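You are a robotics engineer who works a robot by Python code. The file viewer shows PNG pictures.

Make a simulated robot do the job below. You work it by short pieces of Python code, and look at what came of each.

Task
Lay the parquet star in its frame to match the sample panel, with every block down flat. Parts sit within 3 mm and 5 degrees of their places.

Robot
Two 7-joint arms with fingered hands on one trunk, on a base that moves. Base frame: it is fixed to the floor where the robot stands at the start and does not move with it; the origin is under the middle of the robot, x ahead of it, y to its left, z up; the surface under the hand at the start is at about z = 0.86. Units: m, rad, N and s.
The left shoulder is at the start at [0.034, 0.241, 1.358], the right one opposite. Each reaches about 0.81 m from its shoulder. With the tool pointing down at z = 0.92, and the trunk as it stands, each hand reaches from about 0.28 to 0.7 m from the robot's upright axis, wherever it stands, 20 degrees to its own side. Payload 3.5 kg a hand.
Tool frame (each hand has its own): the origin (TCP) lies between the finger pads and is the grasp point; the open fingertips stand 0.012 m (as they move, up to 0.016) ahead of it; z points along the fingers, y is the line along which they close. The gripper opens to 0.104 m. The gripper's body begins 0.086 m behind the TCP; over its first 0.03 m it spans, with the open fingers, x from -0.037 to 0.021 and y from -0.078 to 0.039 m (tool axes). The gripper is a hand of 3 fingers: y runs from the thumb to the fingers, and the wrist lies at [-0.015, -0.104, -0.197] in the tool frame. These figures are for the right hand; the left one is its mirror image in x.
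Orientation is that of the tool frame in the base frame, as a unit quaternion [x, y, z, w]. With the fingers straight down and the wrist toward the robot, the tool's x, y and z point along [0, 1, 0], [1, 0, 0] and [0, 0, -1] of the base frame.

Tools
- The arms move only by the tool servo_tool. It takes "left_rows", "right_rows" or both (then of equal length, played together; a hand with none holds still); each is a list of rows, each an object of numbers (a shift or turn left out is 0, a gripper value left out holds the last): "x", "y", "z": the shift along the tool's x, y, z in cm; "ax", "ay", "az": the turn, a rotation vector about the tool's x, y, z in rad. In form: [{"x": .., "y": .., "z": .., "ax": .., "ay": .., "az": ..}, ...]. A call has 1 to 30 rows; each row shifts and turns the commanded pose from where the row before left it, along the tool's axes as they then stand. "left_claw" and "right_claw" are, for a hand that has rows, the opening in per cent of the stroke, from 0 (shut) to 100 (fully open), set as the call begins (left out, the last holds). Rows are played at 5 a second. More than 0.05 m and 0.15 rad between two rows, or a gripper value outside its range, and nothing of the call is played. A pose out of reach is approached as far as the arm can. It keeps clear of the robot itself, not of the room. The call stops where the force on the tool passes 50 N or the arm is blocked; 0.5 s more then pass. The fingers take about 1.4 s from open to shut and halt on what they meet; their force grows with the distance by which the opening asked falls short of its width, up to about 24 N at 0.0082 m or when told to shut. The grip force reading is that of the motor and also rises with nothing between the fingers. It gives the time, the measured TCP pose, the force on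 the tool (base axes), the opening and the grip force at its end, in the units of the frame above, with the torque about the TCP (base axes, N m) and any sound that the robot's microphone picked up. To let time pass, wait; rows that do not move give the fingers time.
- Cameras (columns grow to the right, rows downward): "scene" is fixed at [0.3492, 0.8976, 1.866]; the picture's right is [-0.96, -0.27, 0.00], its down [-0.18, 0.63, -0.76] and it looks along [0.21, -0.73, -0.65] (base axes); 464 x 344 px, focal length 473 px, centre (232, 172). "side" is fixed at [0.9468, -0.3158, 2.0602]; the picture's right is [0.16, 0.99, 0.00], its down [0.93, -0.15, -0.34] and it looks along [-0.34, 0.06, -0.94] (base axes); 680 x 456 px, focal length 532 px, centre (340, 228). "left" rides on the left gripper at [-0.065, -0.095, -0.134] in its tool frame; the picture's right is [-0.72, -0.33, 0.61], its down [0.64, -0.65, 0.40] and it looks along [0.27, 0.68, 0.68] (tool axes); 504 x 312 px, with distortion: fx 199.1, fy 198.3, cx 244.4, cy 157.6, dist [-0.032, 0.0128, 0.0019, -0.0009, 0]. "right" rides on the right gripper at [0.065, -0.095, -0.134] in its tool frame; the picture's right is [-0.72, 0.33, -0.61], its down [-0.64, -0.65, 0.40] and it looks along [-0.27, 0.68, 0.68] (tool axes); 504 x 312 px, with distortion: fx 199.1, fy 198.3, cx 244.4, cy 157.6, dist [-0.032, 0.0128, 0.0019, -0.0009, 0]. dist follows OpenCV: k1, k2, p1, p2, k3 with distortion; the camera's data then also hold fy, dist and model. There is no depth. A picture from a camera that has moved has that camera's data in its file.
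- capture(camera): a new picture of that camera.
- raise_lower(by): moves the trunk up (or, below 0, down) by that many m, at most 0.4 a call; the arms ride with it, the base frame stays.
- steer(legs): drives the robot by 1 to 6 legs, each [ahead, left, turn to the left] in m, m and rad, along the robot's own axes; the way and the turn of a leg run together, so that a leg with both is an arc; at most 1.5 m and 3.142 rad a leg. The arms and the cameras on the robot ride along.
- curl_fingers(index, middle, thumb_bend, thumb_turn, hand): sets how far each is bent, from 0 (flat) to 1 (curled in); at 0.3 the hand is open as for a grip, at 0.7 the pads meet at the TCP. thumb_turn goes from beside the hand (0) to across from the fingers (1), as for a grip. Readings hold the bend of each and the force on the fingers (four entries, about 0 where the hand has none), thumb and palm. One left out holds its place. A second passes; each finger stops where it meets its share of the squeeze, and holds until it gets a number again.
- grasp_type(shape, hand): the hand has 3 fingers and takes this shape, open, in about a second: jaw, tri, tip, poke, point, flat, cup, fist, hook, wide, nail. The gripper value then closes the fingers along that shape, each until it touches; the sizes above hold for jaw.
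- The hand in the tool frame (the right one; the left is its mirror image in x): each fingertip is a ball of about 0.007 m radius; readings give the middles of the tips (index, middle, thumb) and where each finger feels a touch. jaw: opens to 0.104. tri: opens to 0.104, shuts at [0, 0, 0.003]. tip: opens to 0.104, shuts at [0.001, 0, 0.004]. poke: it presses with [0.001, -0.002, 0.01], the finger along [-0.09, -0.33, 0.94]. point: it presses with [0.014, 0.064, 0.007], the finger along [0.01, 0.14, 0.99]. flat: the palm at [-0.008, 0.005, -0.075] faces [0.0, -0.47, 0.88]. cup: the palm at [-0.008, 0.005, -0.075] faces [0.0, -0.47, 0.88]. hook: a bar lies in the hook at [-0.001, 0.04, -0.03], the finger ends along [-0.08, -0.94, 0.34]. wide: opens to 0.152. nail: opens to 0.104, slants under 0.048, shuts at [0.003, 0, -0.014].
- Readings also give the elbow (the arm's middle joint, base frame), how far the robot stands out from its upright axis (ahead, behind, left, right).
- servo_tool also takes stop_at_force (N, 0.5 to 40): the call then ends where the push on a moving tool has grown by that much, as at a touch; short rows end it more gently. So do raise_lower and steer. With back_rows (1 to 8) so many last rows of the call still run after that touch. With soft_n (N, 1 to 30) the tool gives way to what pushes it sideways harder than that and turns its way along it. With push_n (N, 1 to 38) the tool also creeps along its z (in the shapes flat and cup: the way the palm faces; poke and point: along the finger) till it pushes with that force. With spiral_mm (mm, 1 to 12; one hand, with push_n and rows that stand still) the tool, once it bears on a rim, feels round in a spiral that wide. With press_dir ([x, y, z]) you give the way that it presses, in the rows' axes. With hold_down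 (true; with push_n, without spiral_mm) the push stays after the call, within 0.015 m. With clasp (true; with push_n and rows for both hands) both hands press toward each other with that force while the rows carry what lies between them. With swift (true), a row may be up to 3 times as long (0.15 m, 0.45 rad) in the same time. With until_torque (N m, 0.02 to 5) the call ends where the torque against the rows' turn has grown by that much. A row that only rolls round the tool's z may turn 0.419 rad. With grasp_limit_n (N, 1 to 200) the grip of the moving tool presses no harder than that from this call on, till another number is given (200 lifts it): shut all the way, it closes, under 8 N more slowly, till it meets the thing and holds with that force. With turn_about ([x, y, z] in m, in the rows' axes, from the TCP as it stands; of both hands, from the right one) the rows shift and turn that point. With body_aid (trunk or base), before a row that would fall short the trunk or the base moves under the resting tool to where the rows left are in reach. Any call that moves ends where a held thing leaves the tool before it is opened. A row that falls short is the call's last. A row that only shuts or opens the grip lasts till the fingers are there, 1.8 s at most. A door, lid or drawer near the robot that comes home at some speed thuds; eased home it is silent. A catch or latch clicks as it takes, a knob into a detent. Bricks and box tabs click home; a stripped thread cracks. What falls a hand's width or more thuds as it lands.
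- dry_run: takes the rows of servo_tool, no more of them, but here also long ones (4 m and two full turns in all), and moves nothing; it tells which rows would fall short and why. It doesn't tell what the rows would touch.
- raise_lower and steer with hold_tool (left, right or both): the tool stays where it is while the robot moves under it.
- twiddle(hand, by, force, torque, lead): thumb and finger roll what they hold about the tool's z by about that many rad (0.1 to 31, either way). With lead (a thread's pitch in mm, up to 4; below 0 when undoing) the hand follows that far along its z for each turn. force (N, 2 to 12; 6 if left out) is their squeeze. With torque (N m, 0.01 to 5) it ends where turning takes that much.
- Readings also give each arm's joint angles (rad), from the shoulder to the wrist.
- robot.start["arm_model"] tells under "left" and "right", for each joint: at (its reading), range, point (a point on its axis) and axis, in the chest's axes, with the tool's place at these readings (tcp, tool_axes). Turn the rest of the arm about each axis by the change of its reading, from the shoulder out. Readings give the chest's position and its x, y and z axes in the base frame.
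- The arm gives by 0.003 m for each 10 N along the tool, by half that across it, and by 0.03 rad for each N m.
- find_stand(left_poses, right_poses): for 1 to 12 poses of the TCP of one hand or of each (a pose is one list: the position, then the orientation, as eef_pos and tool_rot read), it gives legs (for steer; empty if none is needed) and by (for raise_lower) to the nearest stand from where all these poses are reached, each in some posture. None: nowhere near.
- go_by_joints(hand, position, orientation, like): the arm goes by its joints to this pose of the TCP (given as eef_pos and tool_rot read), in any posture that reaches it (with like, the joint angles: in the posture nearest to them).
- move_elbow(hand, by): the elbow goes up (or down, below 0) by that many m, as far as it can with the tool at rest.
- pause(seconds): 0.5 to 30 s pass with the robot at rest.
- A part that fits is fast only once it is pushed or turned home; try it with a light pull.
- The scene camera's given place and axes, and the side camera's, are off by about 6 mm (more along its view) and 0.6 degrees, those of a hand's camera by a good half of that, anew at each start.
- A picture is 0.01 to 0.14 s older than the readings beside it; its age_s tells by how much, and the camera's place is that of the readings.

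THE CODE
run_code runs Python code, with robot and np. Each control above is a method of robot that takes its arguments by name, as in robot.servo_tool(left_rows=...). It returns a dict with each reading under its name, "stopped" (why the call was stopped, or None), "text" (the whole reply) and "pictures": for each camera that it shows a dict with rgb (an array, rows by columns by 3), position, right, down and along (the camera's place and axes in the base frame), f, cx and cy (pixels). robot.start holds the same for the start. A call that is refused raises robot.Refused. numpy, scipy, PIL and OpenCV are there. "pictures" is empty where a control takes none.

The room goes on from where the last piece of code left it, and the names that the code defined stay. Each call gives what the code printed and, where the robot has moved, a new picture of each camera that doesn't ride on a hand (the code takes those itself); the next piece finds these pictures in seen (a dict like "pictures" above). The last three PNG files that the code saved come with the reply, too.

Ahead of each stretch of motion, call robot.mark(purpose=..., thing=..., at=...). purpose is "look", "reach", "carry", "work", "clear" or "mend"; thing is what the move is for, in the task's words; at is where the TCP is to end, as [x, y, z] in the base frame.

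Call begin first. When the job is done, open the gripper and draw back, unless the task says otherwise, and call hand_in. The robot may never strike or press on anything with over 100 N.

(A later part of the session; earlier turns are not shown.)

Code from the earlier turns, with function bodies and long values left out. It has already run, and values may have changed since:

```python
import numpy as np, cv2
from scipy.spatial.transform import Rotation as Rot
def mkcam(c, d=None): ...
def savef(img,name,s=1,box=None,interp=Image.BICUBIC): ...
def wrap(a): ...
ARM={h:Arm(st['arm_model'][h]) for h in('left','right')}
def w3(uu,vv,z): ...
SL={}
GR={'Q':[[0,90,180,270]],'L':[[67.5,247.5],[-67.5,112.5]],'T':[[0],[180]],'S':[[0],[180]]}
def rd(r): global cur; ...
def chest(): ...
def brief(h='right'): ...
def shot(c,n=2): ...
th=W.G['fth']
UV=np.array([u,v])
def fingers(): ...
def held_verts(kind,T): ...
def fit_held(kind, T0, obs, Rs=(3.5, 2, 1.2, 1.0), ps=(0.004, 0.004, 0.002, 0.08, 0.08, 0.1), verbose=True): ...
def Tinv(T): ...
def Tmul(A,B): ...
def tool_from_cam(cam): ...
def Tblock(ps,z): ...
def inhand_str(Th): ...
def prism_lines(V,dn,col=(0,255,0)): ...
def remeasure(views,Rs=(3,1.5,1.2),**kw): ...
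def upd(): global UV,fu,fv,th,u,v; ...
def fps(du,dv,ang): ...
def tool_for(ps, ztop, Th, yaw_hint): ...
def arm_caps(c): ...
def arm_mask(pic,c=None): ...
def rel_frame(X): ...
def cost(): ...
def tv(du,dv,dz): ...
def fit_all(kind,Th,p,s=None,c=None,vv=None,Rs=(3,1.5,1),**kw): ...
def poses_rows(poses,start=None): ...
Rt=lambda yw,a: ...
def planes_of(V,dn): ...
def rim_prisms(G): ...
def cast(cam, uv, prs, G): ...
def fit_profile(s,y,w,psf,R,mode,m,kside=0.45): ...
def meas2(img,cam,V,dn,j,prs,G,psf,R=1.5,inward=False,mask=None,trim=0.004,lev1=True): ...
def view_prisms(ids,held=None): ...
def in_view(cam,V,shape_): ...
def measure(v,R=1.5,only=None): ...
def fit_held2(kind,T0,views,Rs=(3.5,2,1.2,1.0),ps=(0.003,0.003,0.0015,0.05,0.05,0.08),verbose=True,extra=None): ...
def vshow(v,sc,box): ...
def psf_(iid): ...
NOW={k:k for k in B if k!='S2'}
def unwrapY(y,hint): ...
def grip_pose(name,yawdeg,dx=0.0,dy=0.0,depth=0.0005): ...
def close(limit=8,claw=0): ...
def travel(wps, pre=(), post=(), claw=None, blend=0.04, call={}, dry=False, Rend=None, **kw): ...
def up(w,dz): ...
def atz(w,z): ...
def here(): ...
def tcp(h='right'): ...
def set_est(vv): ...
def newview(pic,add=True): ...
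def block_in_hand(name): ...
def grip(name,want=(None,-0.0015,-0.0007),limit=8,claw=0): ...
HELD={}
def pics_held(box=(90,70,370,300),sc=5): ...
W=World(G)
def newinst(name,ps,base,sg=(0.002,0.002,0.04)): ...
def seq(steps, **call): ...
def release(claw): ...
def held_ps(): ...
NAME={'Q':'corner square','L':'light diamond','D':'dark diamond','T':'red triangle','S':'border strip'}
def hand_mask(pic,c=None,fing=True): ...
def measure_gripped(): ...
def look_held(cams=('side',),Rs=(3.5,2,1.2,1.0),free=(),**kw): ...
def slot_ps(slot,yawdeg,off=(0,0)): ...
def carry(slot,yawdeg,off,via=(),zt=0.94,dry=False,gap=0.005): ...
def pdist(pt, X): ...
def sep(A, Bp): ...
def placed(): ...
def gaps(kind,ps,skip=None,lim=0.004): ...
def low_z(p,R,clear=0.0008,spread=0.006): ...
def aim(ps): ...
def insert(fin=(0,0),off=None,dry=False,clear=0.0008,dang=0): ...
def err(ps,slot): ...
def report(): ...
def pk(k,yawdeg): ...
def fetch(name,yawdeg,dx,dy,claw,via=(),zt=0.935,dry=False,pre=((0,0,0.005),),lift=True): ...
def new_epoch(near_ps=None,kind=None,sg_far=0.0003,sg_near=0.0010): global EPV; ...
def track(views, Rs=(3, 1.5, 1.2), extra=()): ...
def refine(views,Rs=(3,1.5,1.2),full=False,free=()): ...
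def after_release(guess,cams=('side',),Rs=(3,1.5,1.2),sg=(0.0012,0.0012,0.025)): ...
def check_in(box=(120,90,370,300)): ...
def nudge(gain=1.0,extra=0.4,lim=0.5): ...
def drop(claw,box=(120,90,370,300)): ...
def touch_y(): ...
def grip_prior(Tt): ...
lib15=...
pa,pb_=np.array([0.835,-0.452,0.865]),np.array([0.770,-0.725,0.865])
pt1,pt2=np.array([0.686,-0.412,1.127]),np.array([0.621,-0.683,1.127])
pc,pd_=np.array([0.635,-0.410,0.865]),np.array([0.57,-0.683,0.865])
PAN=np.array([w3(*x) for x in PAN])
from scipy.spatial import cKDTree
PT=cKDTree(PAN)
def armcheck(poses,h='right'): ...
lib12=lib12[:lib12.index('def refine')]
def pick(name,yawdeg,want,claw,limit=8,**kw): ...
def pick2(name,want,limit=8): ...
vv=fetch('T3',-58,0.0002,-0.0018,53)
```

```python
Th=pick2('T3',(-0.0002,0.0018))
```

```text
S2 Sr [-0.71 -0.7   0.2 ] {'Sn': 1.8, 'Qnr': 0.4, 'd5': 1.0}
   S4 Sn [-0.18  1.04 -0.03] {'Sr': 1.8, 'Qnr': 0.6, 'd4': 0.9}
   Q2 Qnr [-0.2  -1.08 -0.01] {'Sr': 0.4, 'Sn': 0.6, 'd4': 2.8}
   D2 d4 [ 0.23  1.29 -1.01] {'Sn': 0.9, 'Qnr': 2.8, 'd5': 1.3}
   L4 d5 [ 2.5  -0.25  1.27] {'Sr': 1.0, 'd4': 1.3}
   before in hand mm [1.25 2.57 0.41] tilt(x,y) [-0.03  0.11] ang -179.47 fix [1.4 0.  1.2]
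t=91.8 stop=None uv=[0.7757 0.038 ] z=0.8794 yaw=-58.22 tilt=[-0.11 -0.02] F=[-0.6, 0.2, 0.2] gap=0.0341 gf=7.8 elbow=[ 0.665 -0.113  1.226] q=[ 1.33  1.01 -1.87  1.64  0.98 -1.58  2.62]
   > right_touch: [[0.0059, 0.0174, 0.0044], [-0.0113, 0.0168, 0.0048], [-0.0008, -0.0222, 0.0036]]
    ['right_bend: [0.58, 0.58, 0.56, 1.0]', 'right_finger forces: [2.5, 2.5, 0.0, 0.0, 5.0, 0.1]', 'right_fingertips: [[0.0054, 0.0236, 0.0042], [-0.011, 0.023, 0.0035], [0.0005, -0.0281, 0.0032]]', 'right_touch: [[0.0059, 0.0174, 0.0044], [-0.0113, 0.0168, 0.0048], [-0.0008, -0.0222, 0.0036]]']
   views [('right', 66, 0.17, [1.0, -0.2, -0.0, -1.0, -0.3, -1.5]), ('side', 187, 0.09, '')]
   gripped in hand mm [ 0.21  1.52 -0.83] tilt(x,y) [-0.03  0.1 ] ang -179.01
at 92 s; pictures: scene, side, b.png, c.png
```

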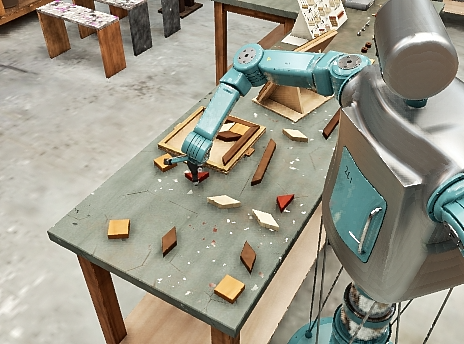

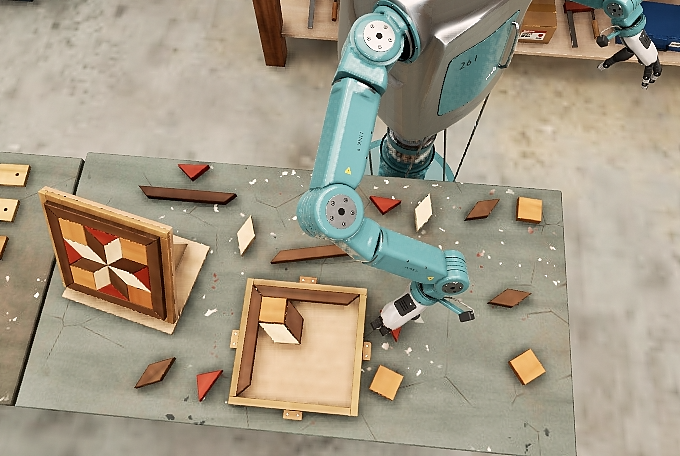

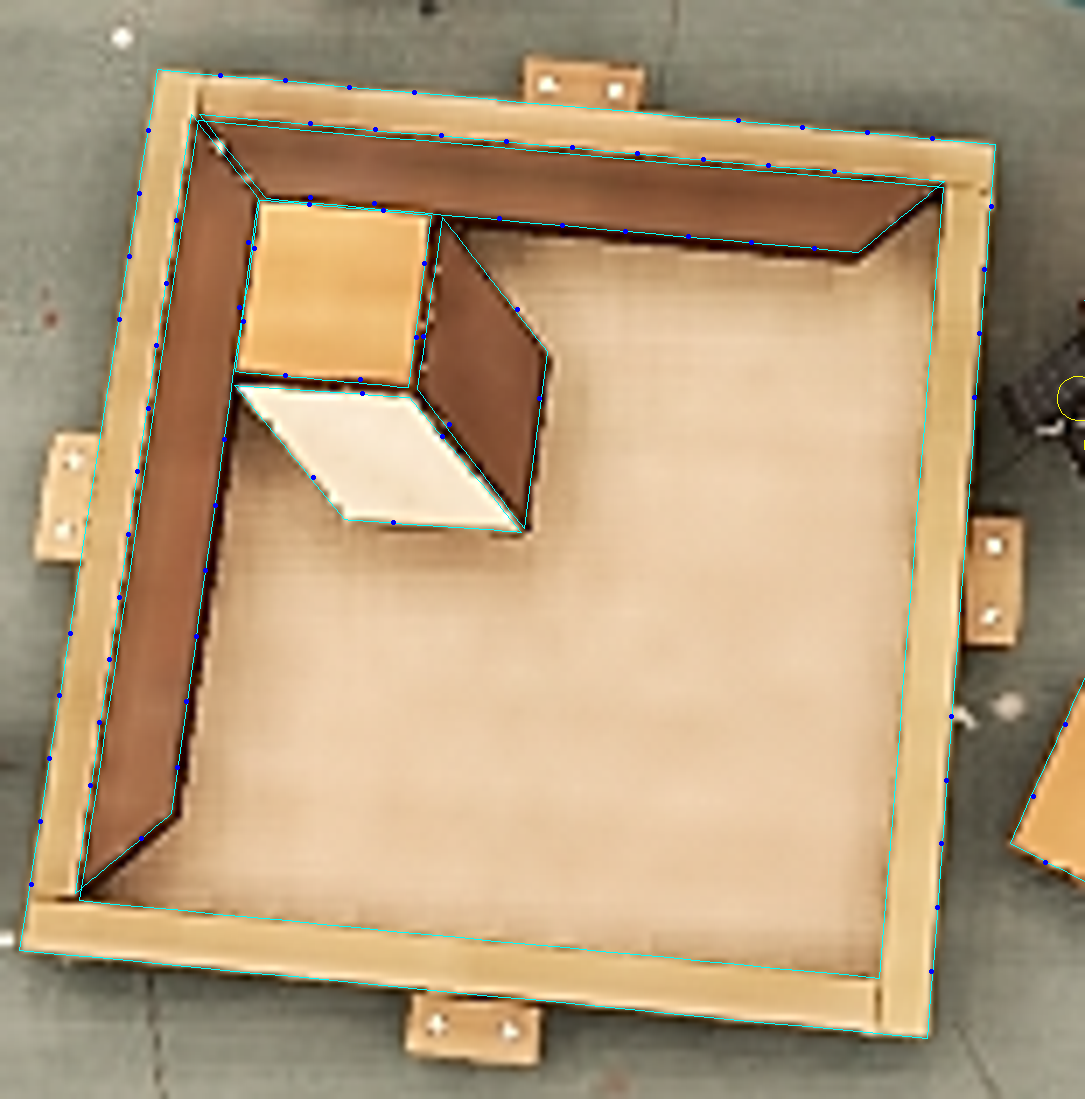

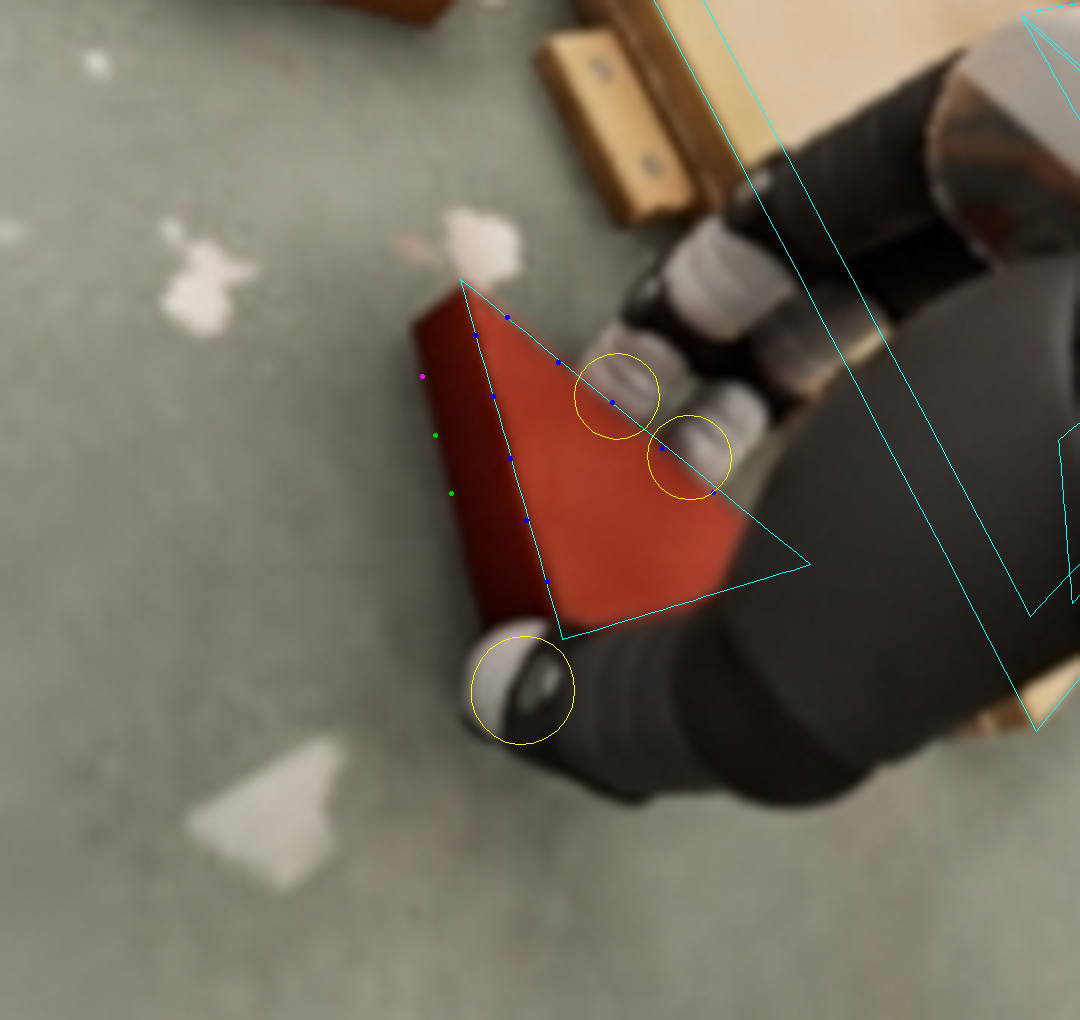

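```python
import inspect
import types
out=[]
for k,f in list(globals().items()):
    if isinstance(f,types.FunctionType) and not k.startswith('_'):
        try: out.append(k+str(inspect.signature(f)))
        except Exception as e: out.append(k)
print('; '.join(out))
print(GR, NAME, SL)
```

```text
save(img, name, s=1, box=None); least_squares(fun, x0, jac='2-point', bounds=(-inf, inf), method='trf', ftol=1e-08, xtol=1e-08, gtol=1e-08, x_scale=None, loss='linear', f_scale=1.0, diff_step=None, tr_solver=None, tr_options=None, jac_sparsity=None, max_nfev=None, verbose=0, args=(), kwargs=None, callback=None, workers=None); camR(c); mkcam(c, d=None); proj(cam, X); ray(cam, uv); onz(cam, uv, z); tri(cams, uvs); samp(img, uv, order=1); R2(t); Rtool(yaw); pose(p, yaw); fs(**k); grab(c, n=1); savef(img, name, s=1, box=None, interp=3); shape(kind, G); poly(kind, ps, G); esf(s, psf); meas_seg(img, cam, a, b, n3, down, psf, R=1.5, inpoly=None, mask=None, wfree=True, kside=0.55, m=None); meas_prism(img, cam, V, down, psf, R=1.5, inward=False, mask=None, seglen=0.022, trim=0.005, edges=None, downs=None, **kw); overlay(img, cam, prisms, name, s=4, box=None, meas=None); fitpoly(kind, X); top3(k, ps, G, z=None); frame3(G, which); prisms(); polymask(shape, polys); pnp(v, pairs); score(v, psf, gam); profile(v, iid, i, m=6); plotprofs(items, name); dr(p); skew(w); wrap(a); plane(cam, a, b); w3(uu, vv, z); chest_guess(bu, bv, hd, b); yawrange(h, ch, p, q0, step=10); topview(pic, cam, z, u0, u1, v0, v1, res=0.001); tv(du, dv, dz); rotm(a, t); ang1(a, p, q); dec3(a1, a2, a3, R, sg); ik_all(A, p, R, ch, ns=48); seg_torso(a, b); quality(h, p, R, ch, zmin=0.99, full=False); table(h, ch); chest_local(b); mktab(b); qual_all(uu, vv, yaw); grips(ch, h='right', z=0.89); rd(r); tcp(h='right'); yaw_of(R);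 chest(); brief(h='right'); curve(pts, blend=0.04, n=16); sample(C, step=0.044, rstep=0.14, ease=(0.4, 0.75), ease_end=(0.25, 0.6)); to_rows(p, R, poses); plan(wps, h='right', blend=0.04, start=None, Rend=None, **kw); check(rows, h='right'); go(wps, claw=None, h='right', blend=0.04, force=False, call={}, tail=0, **kw); mark(purpose, thing, at); tips_w(c=None); hand_mask(pic, c=None, fing=True); shot(c, n=2); tipcircles(c=None); show(v, name, sc=4, box=None, tips=True, maskline=False, extra=()); tipview(pic, cd, box, sc=10); hcat(ims, name); cam_in_tool(pics); rel(d, dyaw=0, n=1, h='right'); fingers(); pk(k, yawdeg); sl(k, yawdeg); leg_to(bu, bv, hd); held_verts(kind, T); sil_mask(cam, V, dn, shape_, dil=3); fit_held(kind, T0, obs, Rs=(3.5, 2, 1.2, 1.0), ps=(0.004, 0.004, 0.002, 0.08, 0.08, 0.1), verbose=True); Tinv(T); Tmul(A, B); tool_from_cam(cam); Tblock(ps, z); inhand_str(Th); prism_lines(V, dn, col=(0, 255, 0)); remeasure(views, Rs=(3, 1.5, 1.2), **kw); upd(); fps(du, dv, ang); tool_for(ps, ztop, Th, yaw_hint); arm_caps(c); arm_mask(pic, c=None); rel_frame(X); cost(); fit_all(kind, Th, p, s=None, c=None, vv=None, Rs=(3, 1.5, 1), **kw); poses_rows(poses, start=None); Rt(yw, a); planes_of(V, dn); rim_prisms(G); cast(cam, uv, prs, G); fit_profile(s, y, w, psf, R, mode, m, kside=0.45); meas2(img, cam, V, dn, j, prs, G, psf, R=1.5, inward=False, mask=None, trim=0.004, lev1=True); view_prisms(ids, held=None); in_view(cam, V, shape_); measure(v, R=1.5, only=None); fit_held2(kind, T0, views, Rs=(3.5, 2, 1.2, 1.0), ps=(0.003, 0.003, 0.0015, 0.05, 0.05, 0.08), verbose=True, extra=None); vshow(v, sc, box); newview(pic, add=True); psf_(iid); unwrapY(y, hint); armcheck(poses, h='right'); grip_pose(name, yawdeg, dx=0.0, dy=0.0, depth=0.0005); close(limit=8, claw=0); travel(wps, pre=(),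 post=(), claw=None, blend=0.04, call={}, dry=False, Rend=None, **kw); up(w, dz); atz(w, z); here(); refine(views, Rs=(3, 1.5, 1.2), full=False, free=()); set_est(vv); block_in_hand(name); grip(name, want=(None, -0.0015, -0.0007), limit=8, claw=0); look_held(cams=('side',), Rs=(3.5, 2, 1.2, 1.0), free=(), **kw); pics_held(box=(90, 70, 370, 300), sc=5); newinst(name, ps, base, sg=(0.002, 0.002, 0.04)); seq(steps, **call); release(claw); after_release(guess, cams=('side',), Rs=(3, 1.5, 1.2), sg=(0.0012, 0.0012, 0.025)); held_ps(); fetch(name, yawdeg, dx, dy, claw, via=(), zt=0.935, dry=False, pre=((0, 0, 0.005),), lift=True); grip_prior(Tt); measure_gripped(); slot_ps(slot, yawdeg, off=(0, 0)); carry(slot, yawdeg, off, via=(), zt=0.94, dry=False, gap=0.005); pdist(pt, X); sep(A, Bp); placed(); gaps(kind, ps, skip=None, lim=0.004); low_z(p, R, clear=0.0007, spread=0.006); aim(ps); insert(fin=(0, 0), off=None, dry=False, clear=0.0007, dang=0); err(ps, slot); report(); new_epoch(near_ps=None, kind=None, sg_far=0.0003, sg_near=0.001); track(views, Rs=(3, 1.5, 1.2), extra=()); check_in(box=(120, 90, 370, 300)); nudge(gain=1.0, extra=0.4, lim=0.5); drop(claw, box=(120, 90, 370, 300)); pick(name, yawdeg, want, claw, limit=8, **kw); touch_y(); pick2(name, want, limit=8)
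{'Q': [[0, 90, 180, 270]], 'L': [[67.5, 247.5], [-67.5, 112.5]], 'T': [[0], [180]], 'S': [[0], [180]], 'D': [[67.5, 247.5], [-67.5, 112.5]]} {'Q': 'corner square', 'L': 'light diamond', 'D': 'dark diamond', 'T': 'red triangle', 'S': 'border strip'} {'Sf': ('S', np.float64(0.10859797974644665), np.float64(0.0), np.float64(3.141592653589793)), 'Tf': ('T', np.float64(0.07919595949289332), np.float64(0.0), np.float64(3.141592653589793)), 'Sl': ('S', np.float64(6.6497084145177495e-18), np.float64(0.10859797974644665), np.float64(4.71238898038469)), 'Tl': ('T', np.float64(4.849353914918762e-18), np.float64(0.07919595949289332), np.float64(4.71238898038469)), 'Sn': ('S', np.float64(-0.10859797974644665), np.float64(1.3299416829035499e-17), np.float64(6.283185307179586)), 'Tn': ('T', np.float64(-0.07919595949289332), np.float64(9.698707829837524e-18), np.float64(6.283185307179586)), 'Sr': ('S', np.float64(6.6497084145177495e-18), np.float64(-0.10859797974644665), np.float64(1.5707963267948966)), 'Tr': ('T', np.float64(4.849353914918762e-18), np.float64(-0.07919595949289332), np.float64(1.5707963267948966)), 'Qfl': ('Q', np.float64(0.06759797974644666), np.float64(0.06759797974644666), 0.0), 'Qnl': ('Q', np.float64(-0.06759797974644666), np.float64(0.06759797974644666), 0.0), 'Qnr': ('Q', np.float64(-0.06759797974644666), np.float64(-0.06759797974644666), 0.0), 'Qfr': ('Q', np.float64(0.06759797974644666), np.float64(-0.06759797974644666), 0.0), 'd0': ('D', np.float64(0.047798989873223334), np.float64(0.01979898987322333), np.float64(0.39269908169872414)), 'd1': ('L', np.float64(0.019798989873223333), np.float64(0.047798989873223334), np.float64(1.1780972450961724)), 'd2': ('D', np.float64(-0.01979898987322333), np.float64(0.047798989873223334), np.float64(1.9634954084936207)), 'd3':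 ('L', np.float64(-0.047798989873223334), np.float64(0.019798989873223337), np.float64(2.748893571891069)), 'd4': ('D', np.float64(-0.047798989873223334), np.float64(-0.019798989873223326), np.float64(3.5342917352885173)), 'd5': ('L', np.float64(-0.019798989873223316), np.float64(-0.047798989873223334), np.float64(4.319689898685966)), 'd6': ('D', np.float64(0.019798989873223344), np.float64(-0.04779898987322333), np.float64(5.105088062083414)), 'd7': ('L', np.float64(0.047798989873223334), np.float64(-0.01979898987322332), np.float64(5.8904862254808625))}
at 92 s; pictures: none, as the robot has not moved
```

```python
report(); brief(); print(inhand_str(HELD['Th']))
for off in [(8,2),(8,1),(7,1.5),(9,1.5),(10,2),(6,1)]:
    print(off,gaps('T',slot_ps('Tr',-90,off),lim=0.01))
print('fin',gaps('T',slot_ps('Tr',-90,(-0.3,-0.3))))
carry('Tr',-90,(8,1.5),dry=True)
p=shot('side'); savef(p['img'],'a.png',2)
for n,k in NOW.items():
    o=W.I[k]; print(n,o['base'],(UV@o['ps'][:2]).round(3),np.degrees(wrap(o['ps'][2]-th)).round(1))
```

```text
S2 Sr [-0.71 -0.77  0.25] {'Sn': 2.0, 'Qnr': 0.5, 'd5': 1.1}
   S4 Sn [-0.28  1.04 -0.05] {'Sr': 2.0, 'Qnr': 0.6, 'd4': 0.9}
   Q2 Qnr [-0.32 -1.03  0.05] {'Sr': 0.5, 'Sn': 0.6, 'd4': 2.8}
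   D2 d4 [ 0.12  1.32 -1.  ] {'Sn': 0.9, 'Qnr': 2.8, 'd5': 1.3}
   L4 d5 [ 2.4  -0.21  1.21] {'Sr': 1.1, 'd4': 1.3}
t=91.8 stop=None uv=[0.7759 0.0376] z=0.8790 yaw=-58.14 tilt=[-0.1  0. ] F=[-0.6, 0.2, 0.2] gap=0.0341 gf=7.8 elbow=[ 0.665 -0.113  1.226] q=[ 1.33  1.01 -1.87  1.64  0.98 -1.58  2.62]
   > right_touch: [[0.0059, 0.0174, 0.0044], [-0.0113, 0.0168, 0.0048], [-0.0008, -0.0222, 0.0036]]
in hand mm [ 0.21  1.52 -0.83] tilt(x,y) [-0.03  0.1 ] ang -179.01
(8, 2) {'Sr': 3.3, 'Qnr': 9.6, 'd5': 2.2}
(8, 1) {'Sr': 2.3, 'Qnr': 9.6, 'd5': 2.8}
(7, 1.5) {'Sr': 2.8, 'Qnr': 8.6, 'd5': 1.8}
(9, 1.5) {'Sr': 2.7, 'd5': 3.2}
(10, 2) {'Sr': 3.2, 'd5': 3.6}
(6, 1) {'Sr': 2.3, 'Qnr': 7.6, 'd5': 1.4}
fin {'Sr': 1.0, 'Qnr': 1.3, 'd5': -2.2}
NOT MOVED: 12 every row is in reach elbow min z 1.226 panel 0.141 ik err 0.0001 elbow end [ 0.62 -0.24  1.26]
T1 zt [ 0.445 -0.484] 4.3
S1 zt [ 0.51  -0.487] 0.1
T2 zt [ 0.492 -0.004] -4.1
L1 zt [0.504 0.091] -14.4
D1 zt [0.482 0.233] -54.0
Q1 zt [0.473 0.345] -94.3
L2 zt [ 0.6   -0.326] 175.7
S3 zt [ 0.625 -0.144] -168.1
L3 zt [0.645 0.088] -161.8
D3 zt [0.696 0.294] -73.0
Q3 zt [0.845 0.329] 124.8
Q4 zt [0.906 0.026] -110.9
D4 zt [ 0.931 -0.475] 133.9
T4 zt [ 0.94  -0.364] -118.1
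S2 zf [ 0.842 -0.277] 90.2
S4 zf [ 0.734 -0.167] -0.0
Q2 zf [ 0.775 -0.237] 0.1
D2 zf [ 0.795 -0.186] -158.5
L4 zf [ 0.825 -0.216] -111.3
at 92 s; pictures: scene, side, a.png
```

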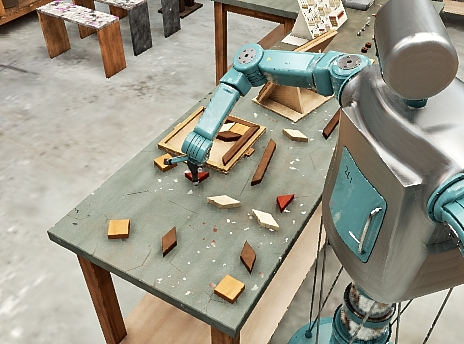

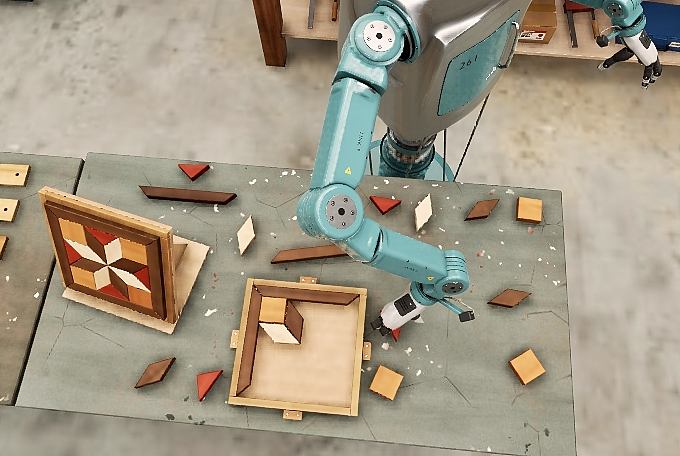

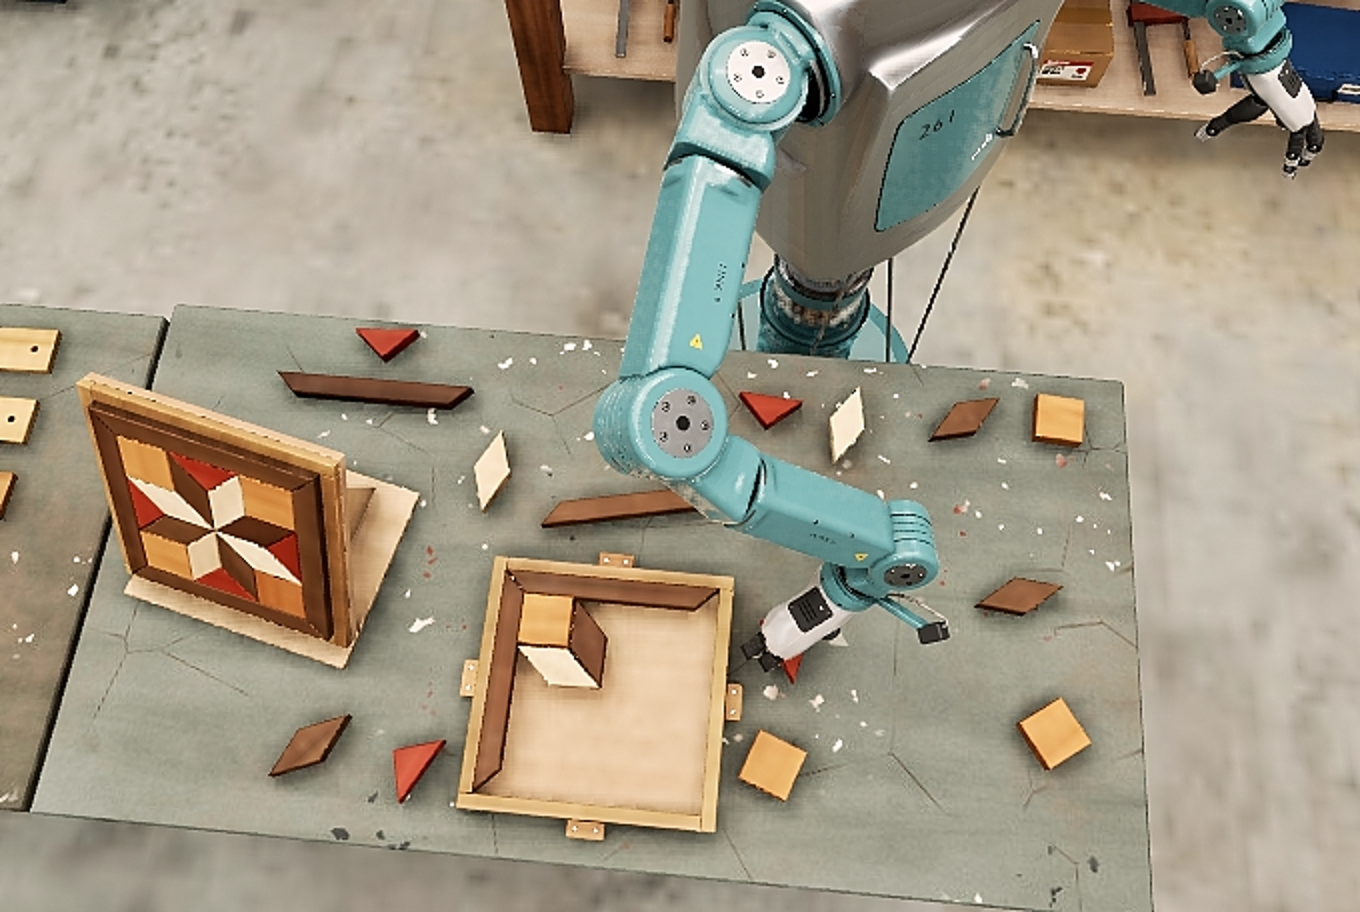

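```python
r=carry('Tr',-90,(8,1.3))
if r is not None:
    T=look_held(); pics_held((120,90,370,300),5); insert(fin=(-0.2,-0.4),dry=True)
```

```text
t=94.6 stop=None uv=[ 0.8494 -0.2446] z=0.9144 yaw=-91.10 tilt=[ 0.08 -0.24] F=[1.2, -0.5, -1.0] gap=0.0335 gf=5.6 elbow=[ 0.621 -0.234  1.26 ] q=[ 1.27  1.46 -1.81  1.25  1.19 -1.39  2.34]
   > right_touch: [[0.0055, 0.0169, 0.0038], [-0.0105, 0.0166, 0.0037], [-0.0008, -0.0221, 0.0026]]
   rows 12 miss mm [-0.99 -0.04  0.39] yaw deg -0.11
    ['right_bend: [0.58, 0.58, 0.55, 1.0]', 'right_finger forces: [3.1, 3.0, 0.1, 0.0, 5.9, 0.0]', 'right_fingertips: [[0.0054, 0.0236, 0.0042], [-0.0107, 0.0234, 0.0052], [0.0005, -0.0281, 0.0032]]', 'right_touch: [[0.0055, 0.0169, 0.0038], [-0.0105, 0.0166, 0.0037], [-0.0008, -0.0221, 0.0026]]']
   views [('right', 109, 0.12, [-0.9, 1.3, -0.3, 1.3, 2.2, -4.5])]
   held n [9] mad 0.52 sd [0.42 0.65 0.55] [1.01 0.84 1.06]
   hand only  in hand mm [-0.49  2.11 -0.82] tilt(x,y) [0.15 0.02] ang -179.48
   held n [9, 1] mad 0.53 sd [0.41 0.62 0.5 ] [1.   0.83 1.03]
   all        in hand mm [-0.4   1.92 -1.04] tilt(x,y) [-0.03 -0.05] ang -179.24
   bottom corners (frame mm) [[6.7, -55.5], [-32.0, -94.0], [45.2, -94.2]] over floor [23.2 23.2 23.2]
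   fix [1.37 0.21] yaw 0.16 down -10.1 slide [-8.2 -1.7] gaps on entry {'Sr': 2.6, 'd5': 2.7} at the end {'Sr': 1.0, 'Qnr': 1.6, 'd5': -2.0}
at 95 s; pictures: scene, side, a.png, b.png
```

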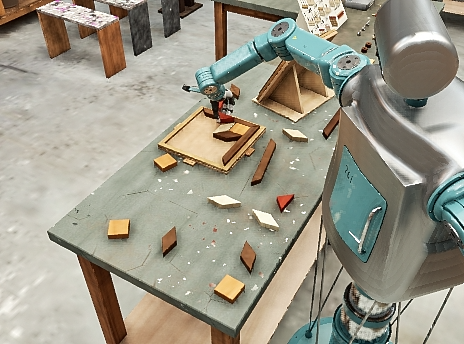

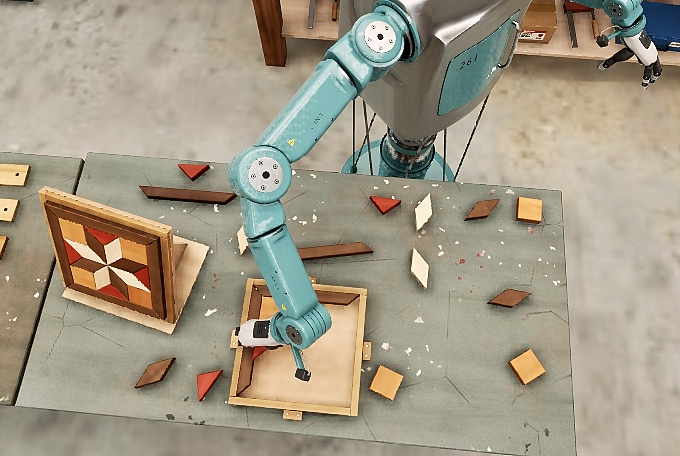

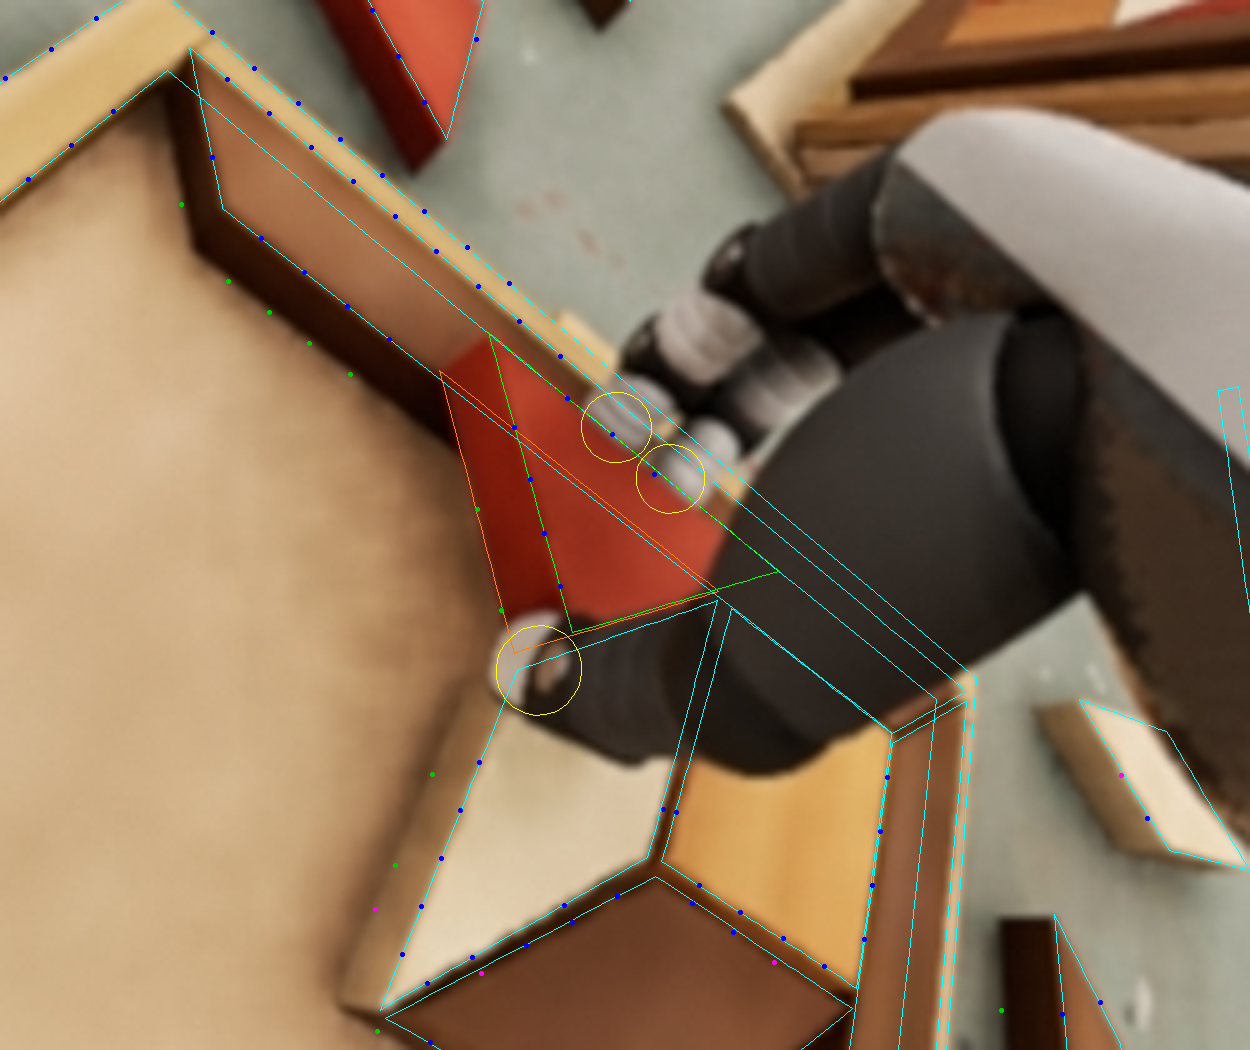

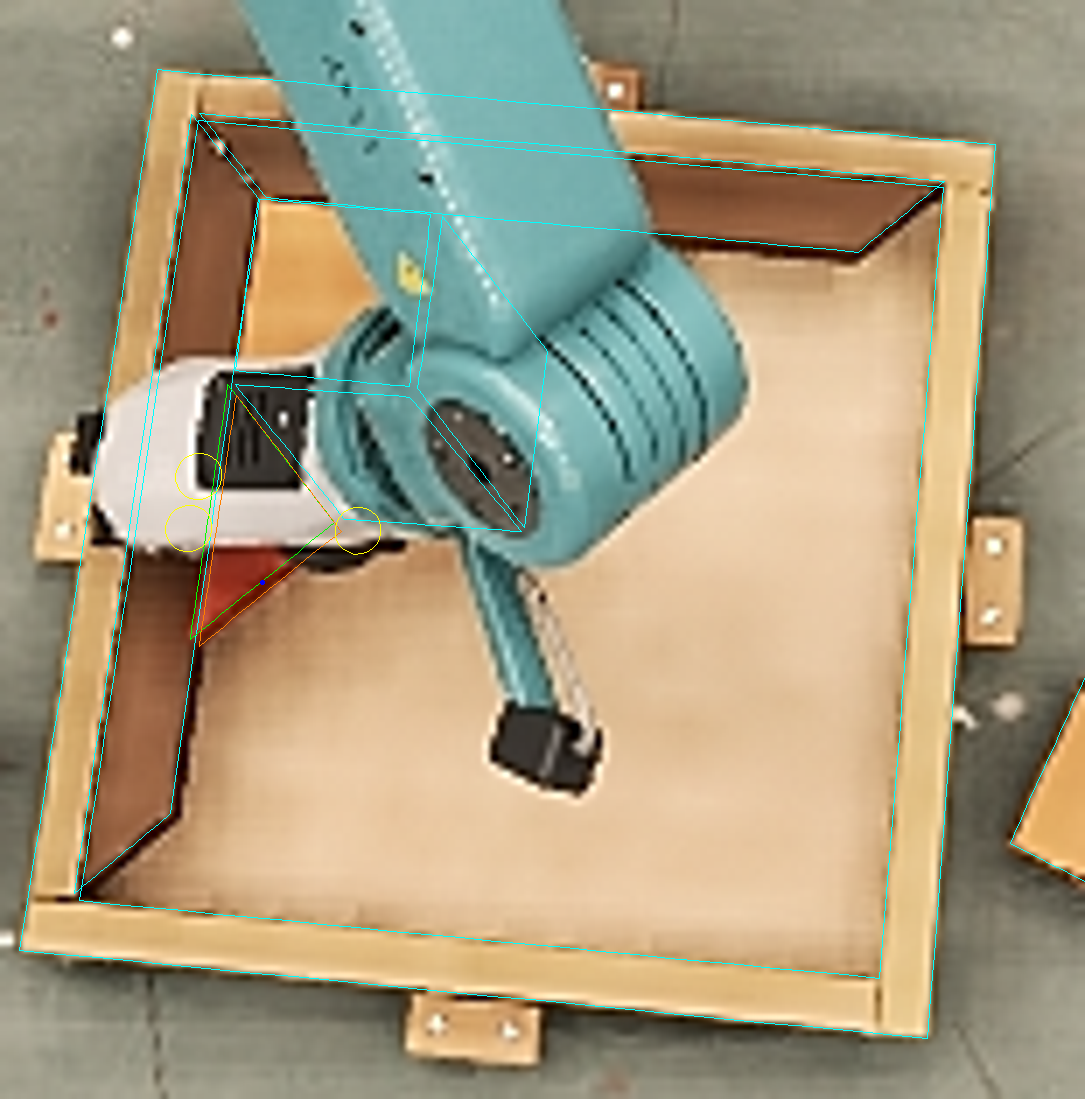

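```python
insert(fin=(-0.2,-0.4)); g0=check_in(); report()
```

```text
fix [1.37 0.21] yaw 0.16 down -10.1 slide [-8.2 -1.7] gaps on entry {'Sr': 2.6, 'd5': 2.7} at the end {'Sr': 1.0, 'Qnr': 1.6, 'd5': -2.0}
t=96.3 stop=None uv=[ 0.8424 -0.2471] z=0.9035 yaw=-91.10 tilt=[ 0.08 -0.24] F=[0.1, -0.3, 1.0] gap=0.0335 gf=5.5 elbow=[ 0.62  -0.238  1.258] q=[ 1.25  1.46 -1.82  1.28  1.19 -1.37  2.37]
   > right_touch: [[0.0063, 0.0171, 0.0041], [-0.0114, 0.0178, 0.0053], [-0.0013, -0.0219, 0.0031]]
    ['right_bend: [0.58, 0.58, 0.55, 1.0]', 'right_finger forces: [3.1, 3.6, 0.1, 0.0, 6.0, 0.0]', 'right_fingertips: [[0.0054, 0.0236, 0.0042], [-0.0109, 0.0226, 0.0042], [0.0005, -0.0281, 0.0032]]', 'right_touch: [[0.0063, 0.0171, 0.0041], [-0.0114, 0.0178, 0.0053], [-0.0013, -0.0219, 0.0031]]']
   views [('right', 121, 0.11, [-1.0, 0.3, -0.7, 0.7, -0.4, -1.7])]
   held n [6] mad 0.12 sd [0.55 0.63 0.55] [1.08 1.09 1.24]
   hand only  in hand mm [ 0.13  1.96 -0.83] tilt(x,y) [-0.05  0.12] ang -179.51
   held n [6, 1] mad 0.13 sd [0.5  0.6  0.49] [1.08 1.04 1.22]
   all        in hand mm [ 0.14  1.94 -0.85] tilt(x,y) [-0.08  0.13] ang -179.49
   bottom corners (frame mm) [[0.8, -57.1], [-38.1, -95.4], [39.0, -96.0]] over floor [13.  12.7 13. ]
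   now [ 0.54 -0.53 -0.46] wanted [-0.2 -0.4  0. ] {'Sr': 0.7, 'Qnr': 3.0, 'd5': 0.9}
   S2 Sr [-0.71 -0.94  0.13] {'Sn': 2.2, 'Qnr': -0.1, 'd5': 2.5}
   S4 Sn [-0.53  1.03 -0.11] {'Sr': 2.2, 'Qnr': 0.0, 'd4': 0.2}
   Q2 Qnr [-1.06 -1.55 -0.48] {'Sr': -0.1, 'Sn': 0.0, 'd5': 1.7}
   D2 d4 [-0.66  1.26 -1.59] {'Sn': 0.2, 'd5': 1.9}
   L4 d5 [ 0.85  0.25 -1.2 ] {'Sr': 2.5, 'Qnr': 1.7, 'd4': 1.9}
at 96 s; pictures: scene, side, a.png, b.png
```

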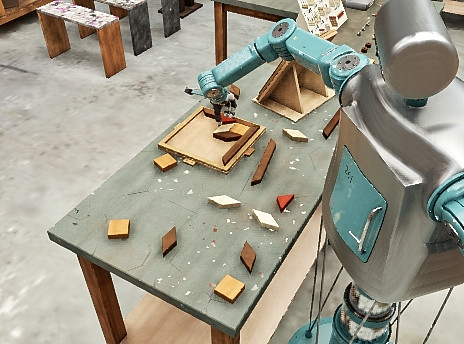

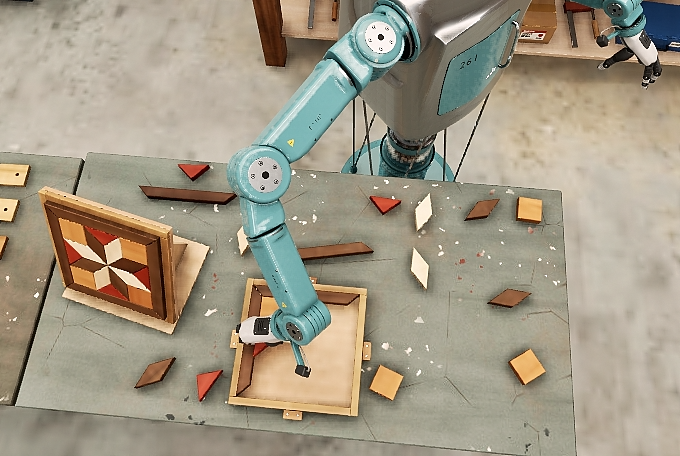

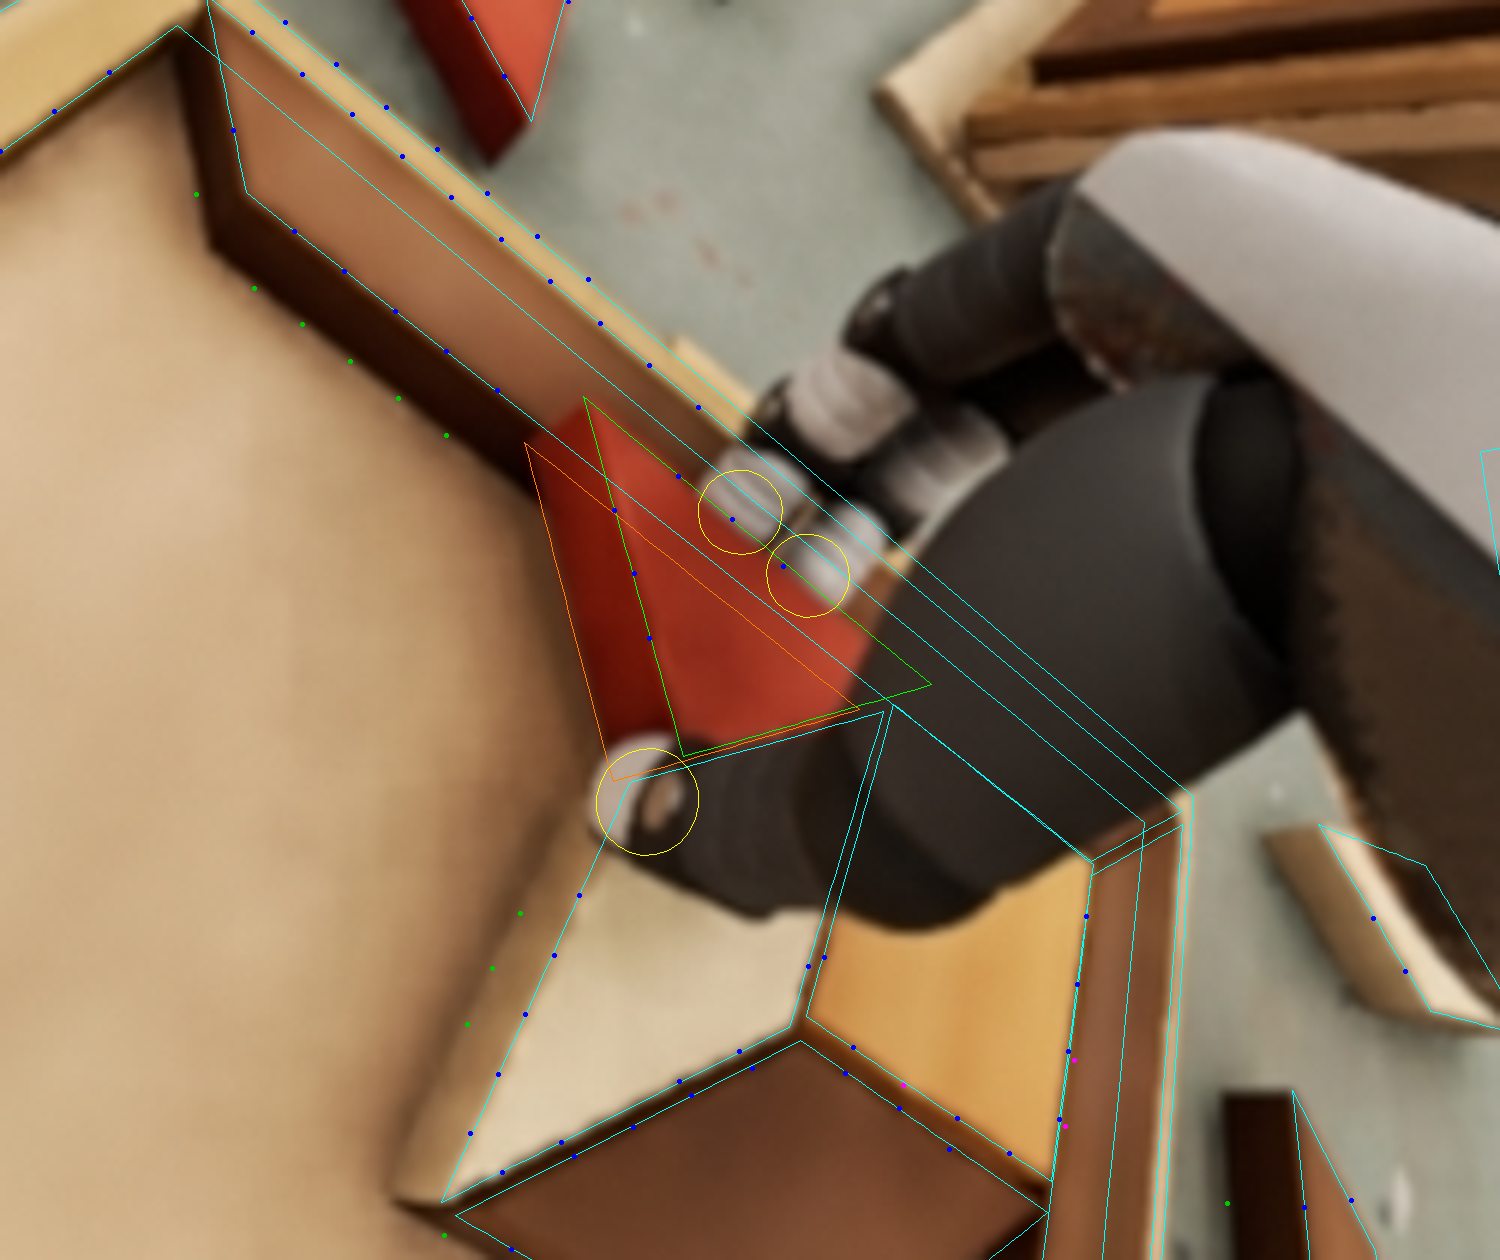

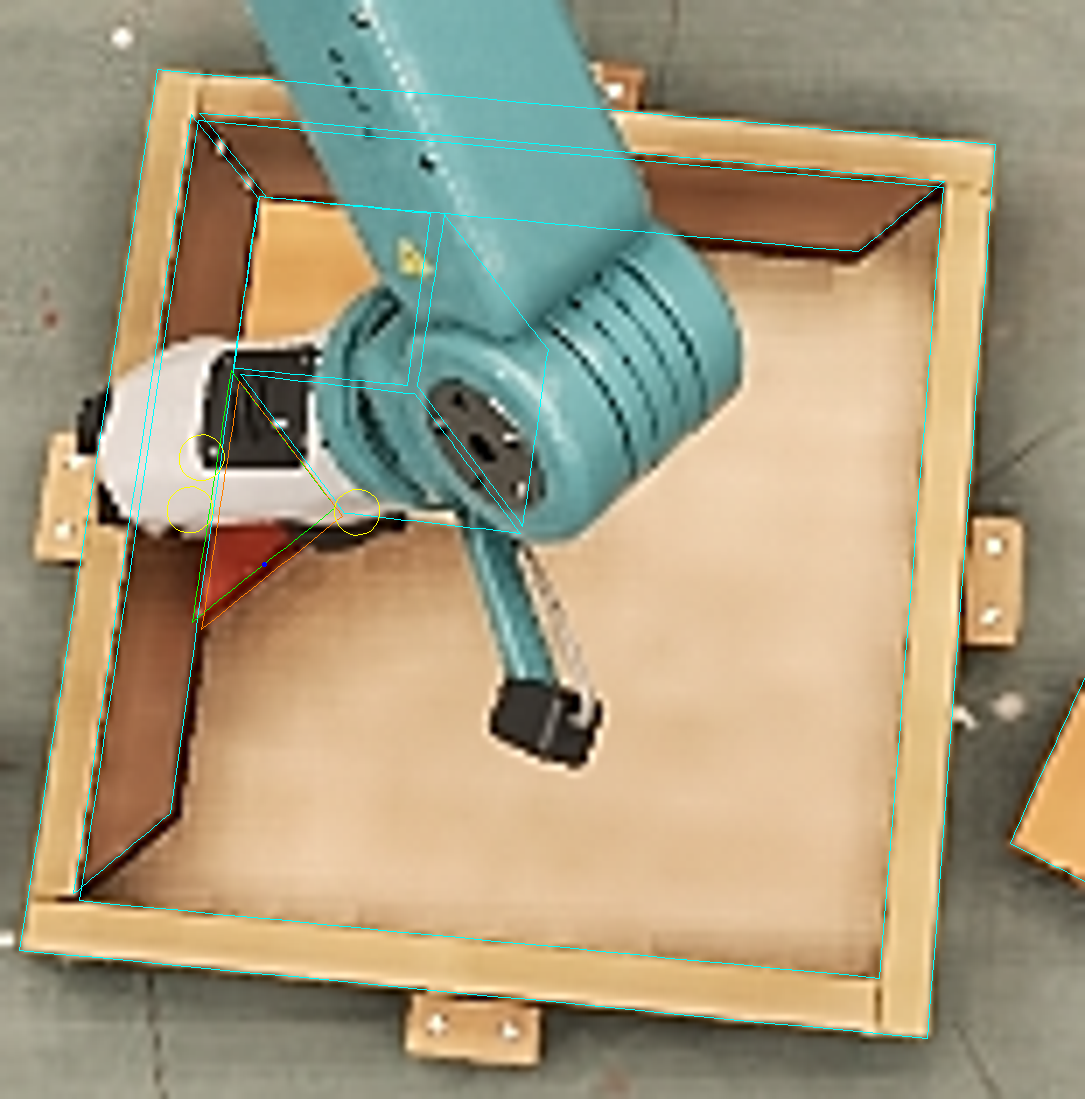

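```python
k=drop(45)
```

```text
t=97.8 stop=None uv=[ 0.8424 -0.2472] z=0.9034 yaw=-91.10 tilt=[ 0.08 -0.24] F=[0.5, 0.6, 0.2] gap=0.0469 gf=0.2 elbow=[ 0.62  -0.238  1.258] q=[ 1.25  1.46 -1.82  1.27  1.19 -1.37  2.37]
    ['right_bend: [0.52, 0.51, 0.52, 1.0]', 'right_finger forces: [0.0, 0.0, 0.0, 0.0, 0.0, 0.0]', 'right_fingertips: [[0.0055, 0.03, 0.0041], [-0.0112, 0.0326, 0.0041], [0.0001, -0.031, 0.0036]]']
   views [('right', 148, 0.15, [-1.0, 0.4, 0.0, 0.2, 1.7, -1.3]), ('side', 150, 0.11, '')]
   laid T3 [ 0.67 -0.33  1.45] drop shift [0.13 0.2  1.91] sd [0.17 0.2  0.31]
   S2 Sr [-0.74 -1.06  0.26] {'Sn': 2.7, 'Qnr': 0.7, 'Tr': 0.6}
   S4 Sn [-0.8   1.03 -0.17] {'Sr': 2.7, 'Qnr': 0.6, 'd4': -0.0}
   Q2 Qnr [-0.89 -1.27  0.18] {'Sr': 0.7, 'Sn': 0.6, 'd4': 2.9, 'd5': 0.7}
   D2 d4 [-1.12  1.42 -1.83] {'Sn': -0.0, 'Qnr': 2.9, 'd5': 1.5}
   L4 d5 [ 0.38  0.77 -1.32] {'Qnr': 0.7, 'd4': 1.5, 'Tr': 1.1}
   T3 Tr [ 0.67 -0.33  1.45] {'Sr': 0.6, 'd5': 1.1}
at 98 s; pictures: scene, side, a.png, b.png
```

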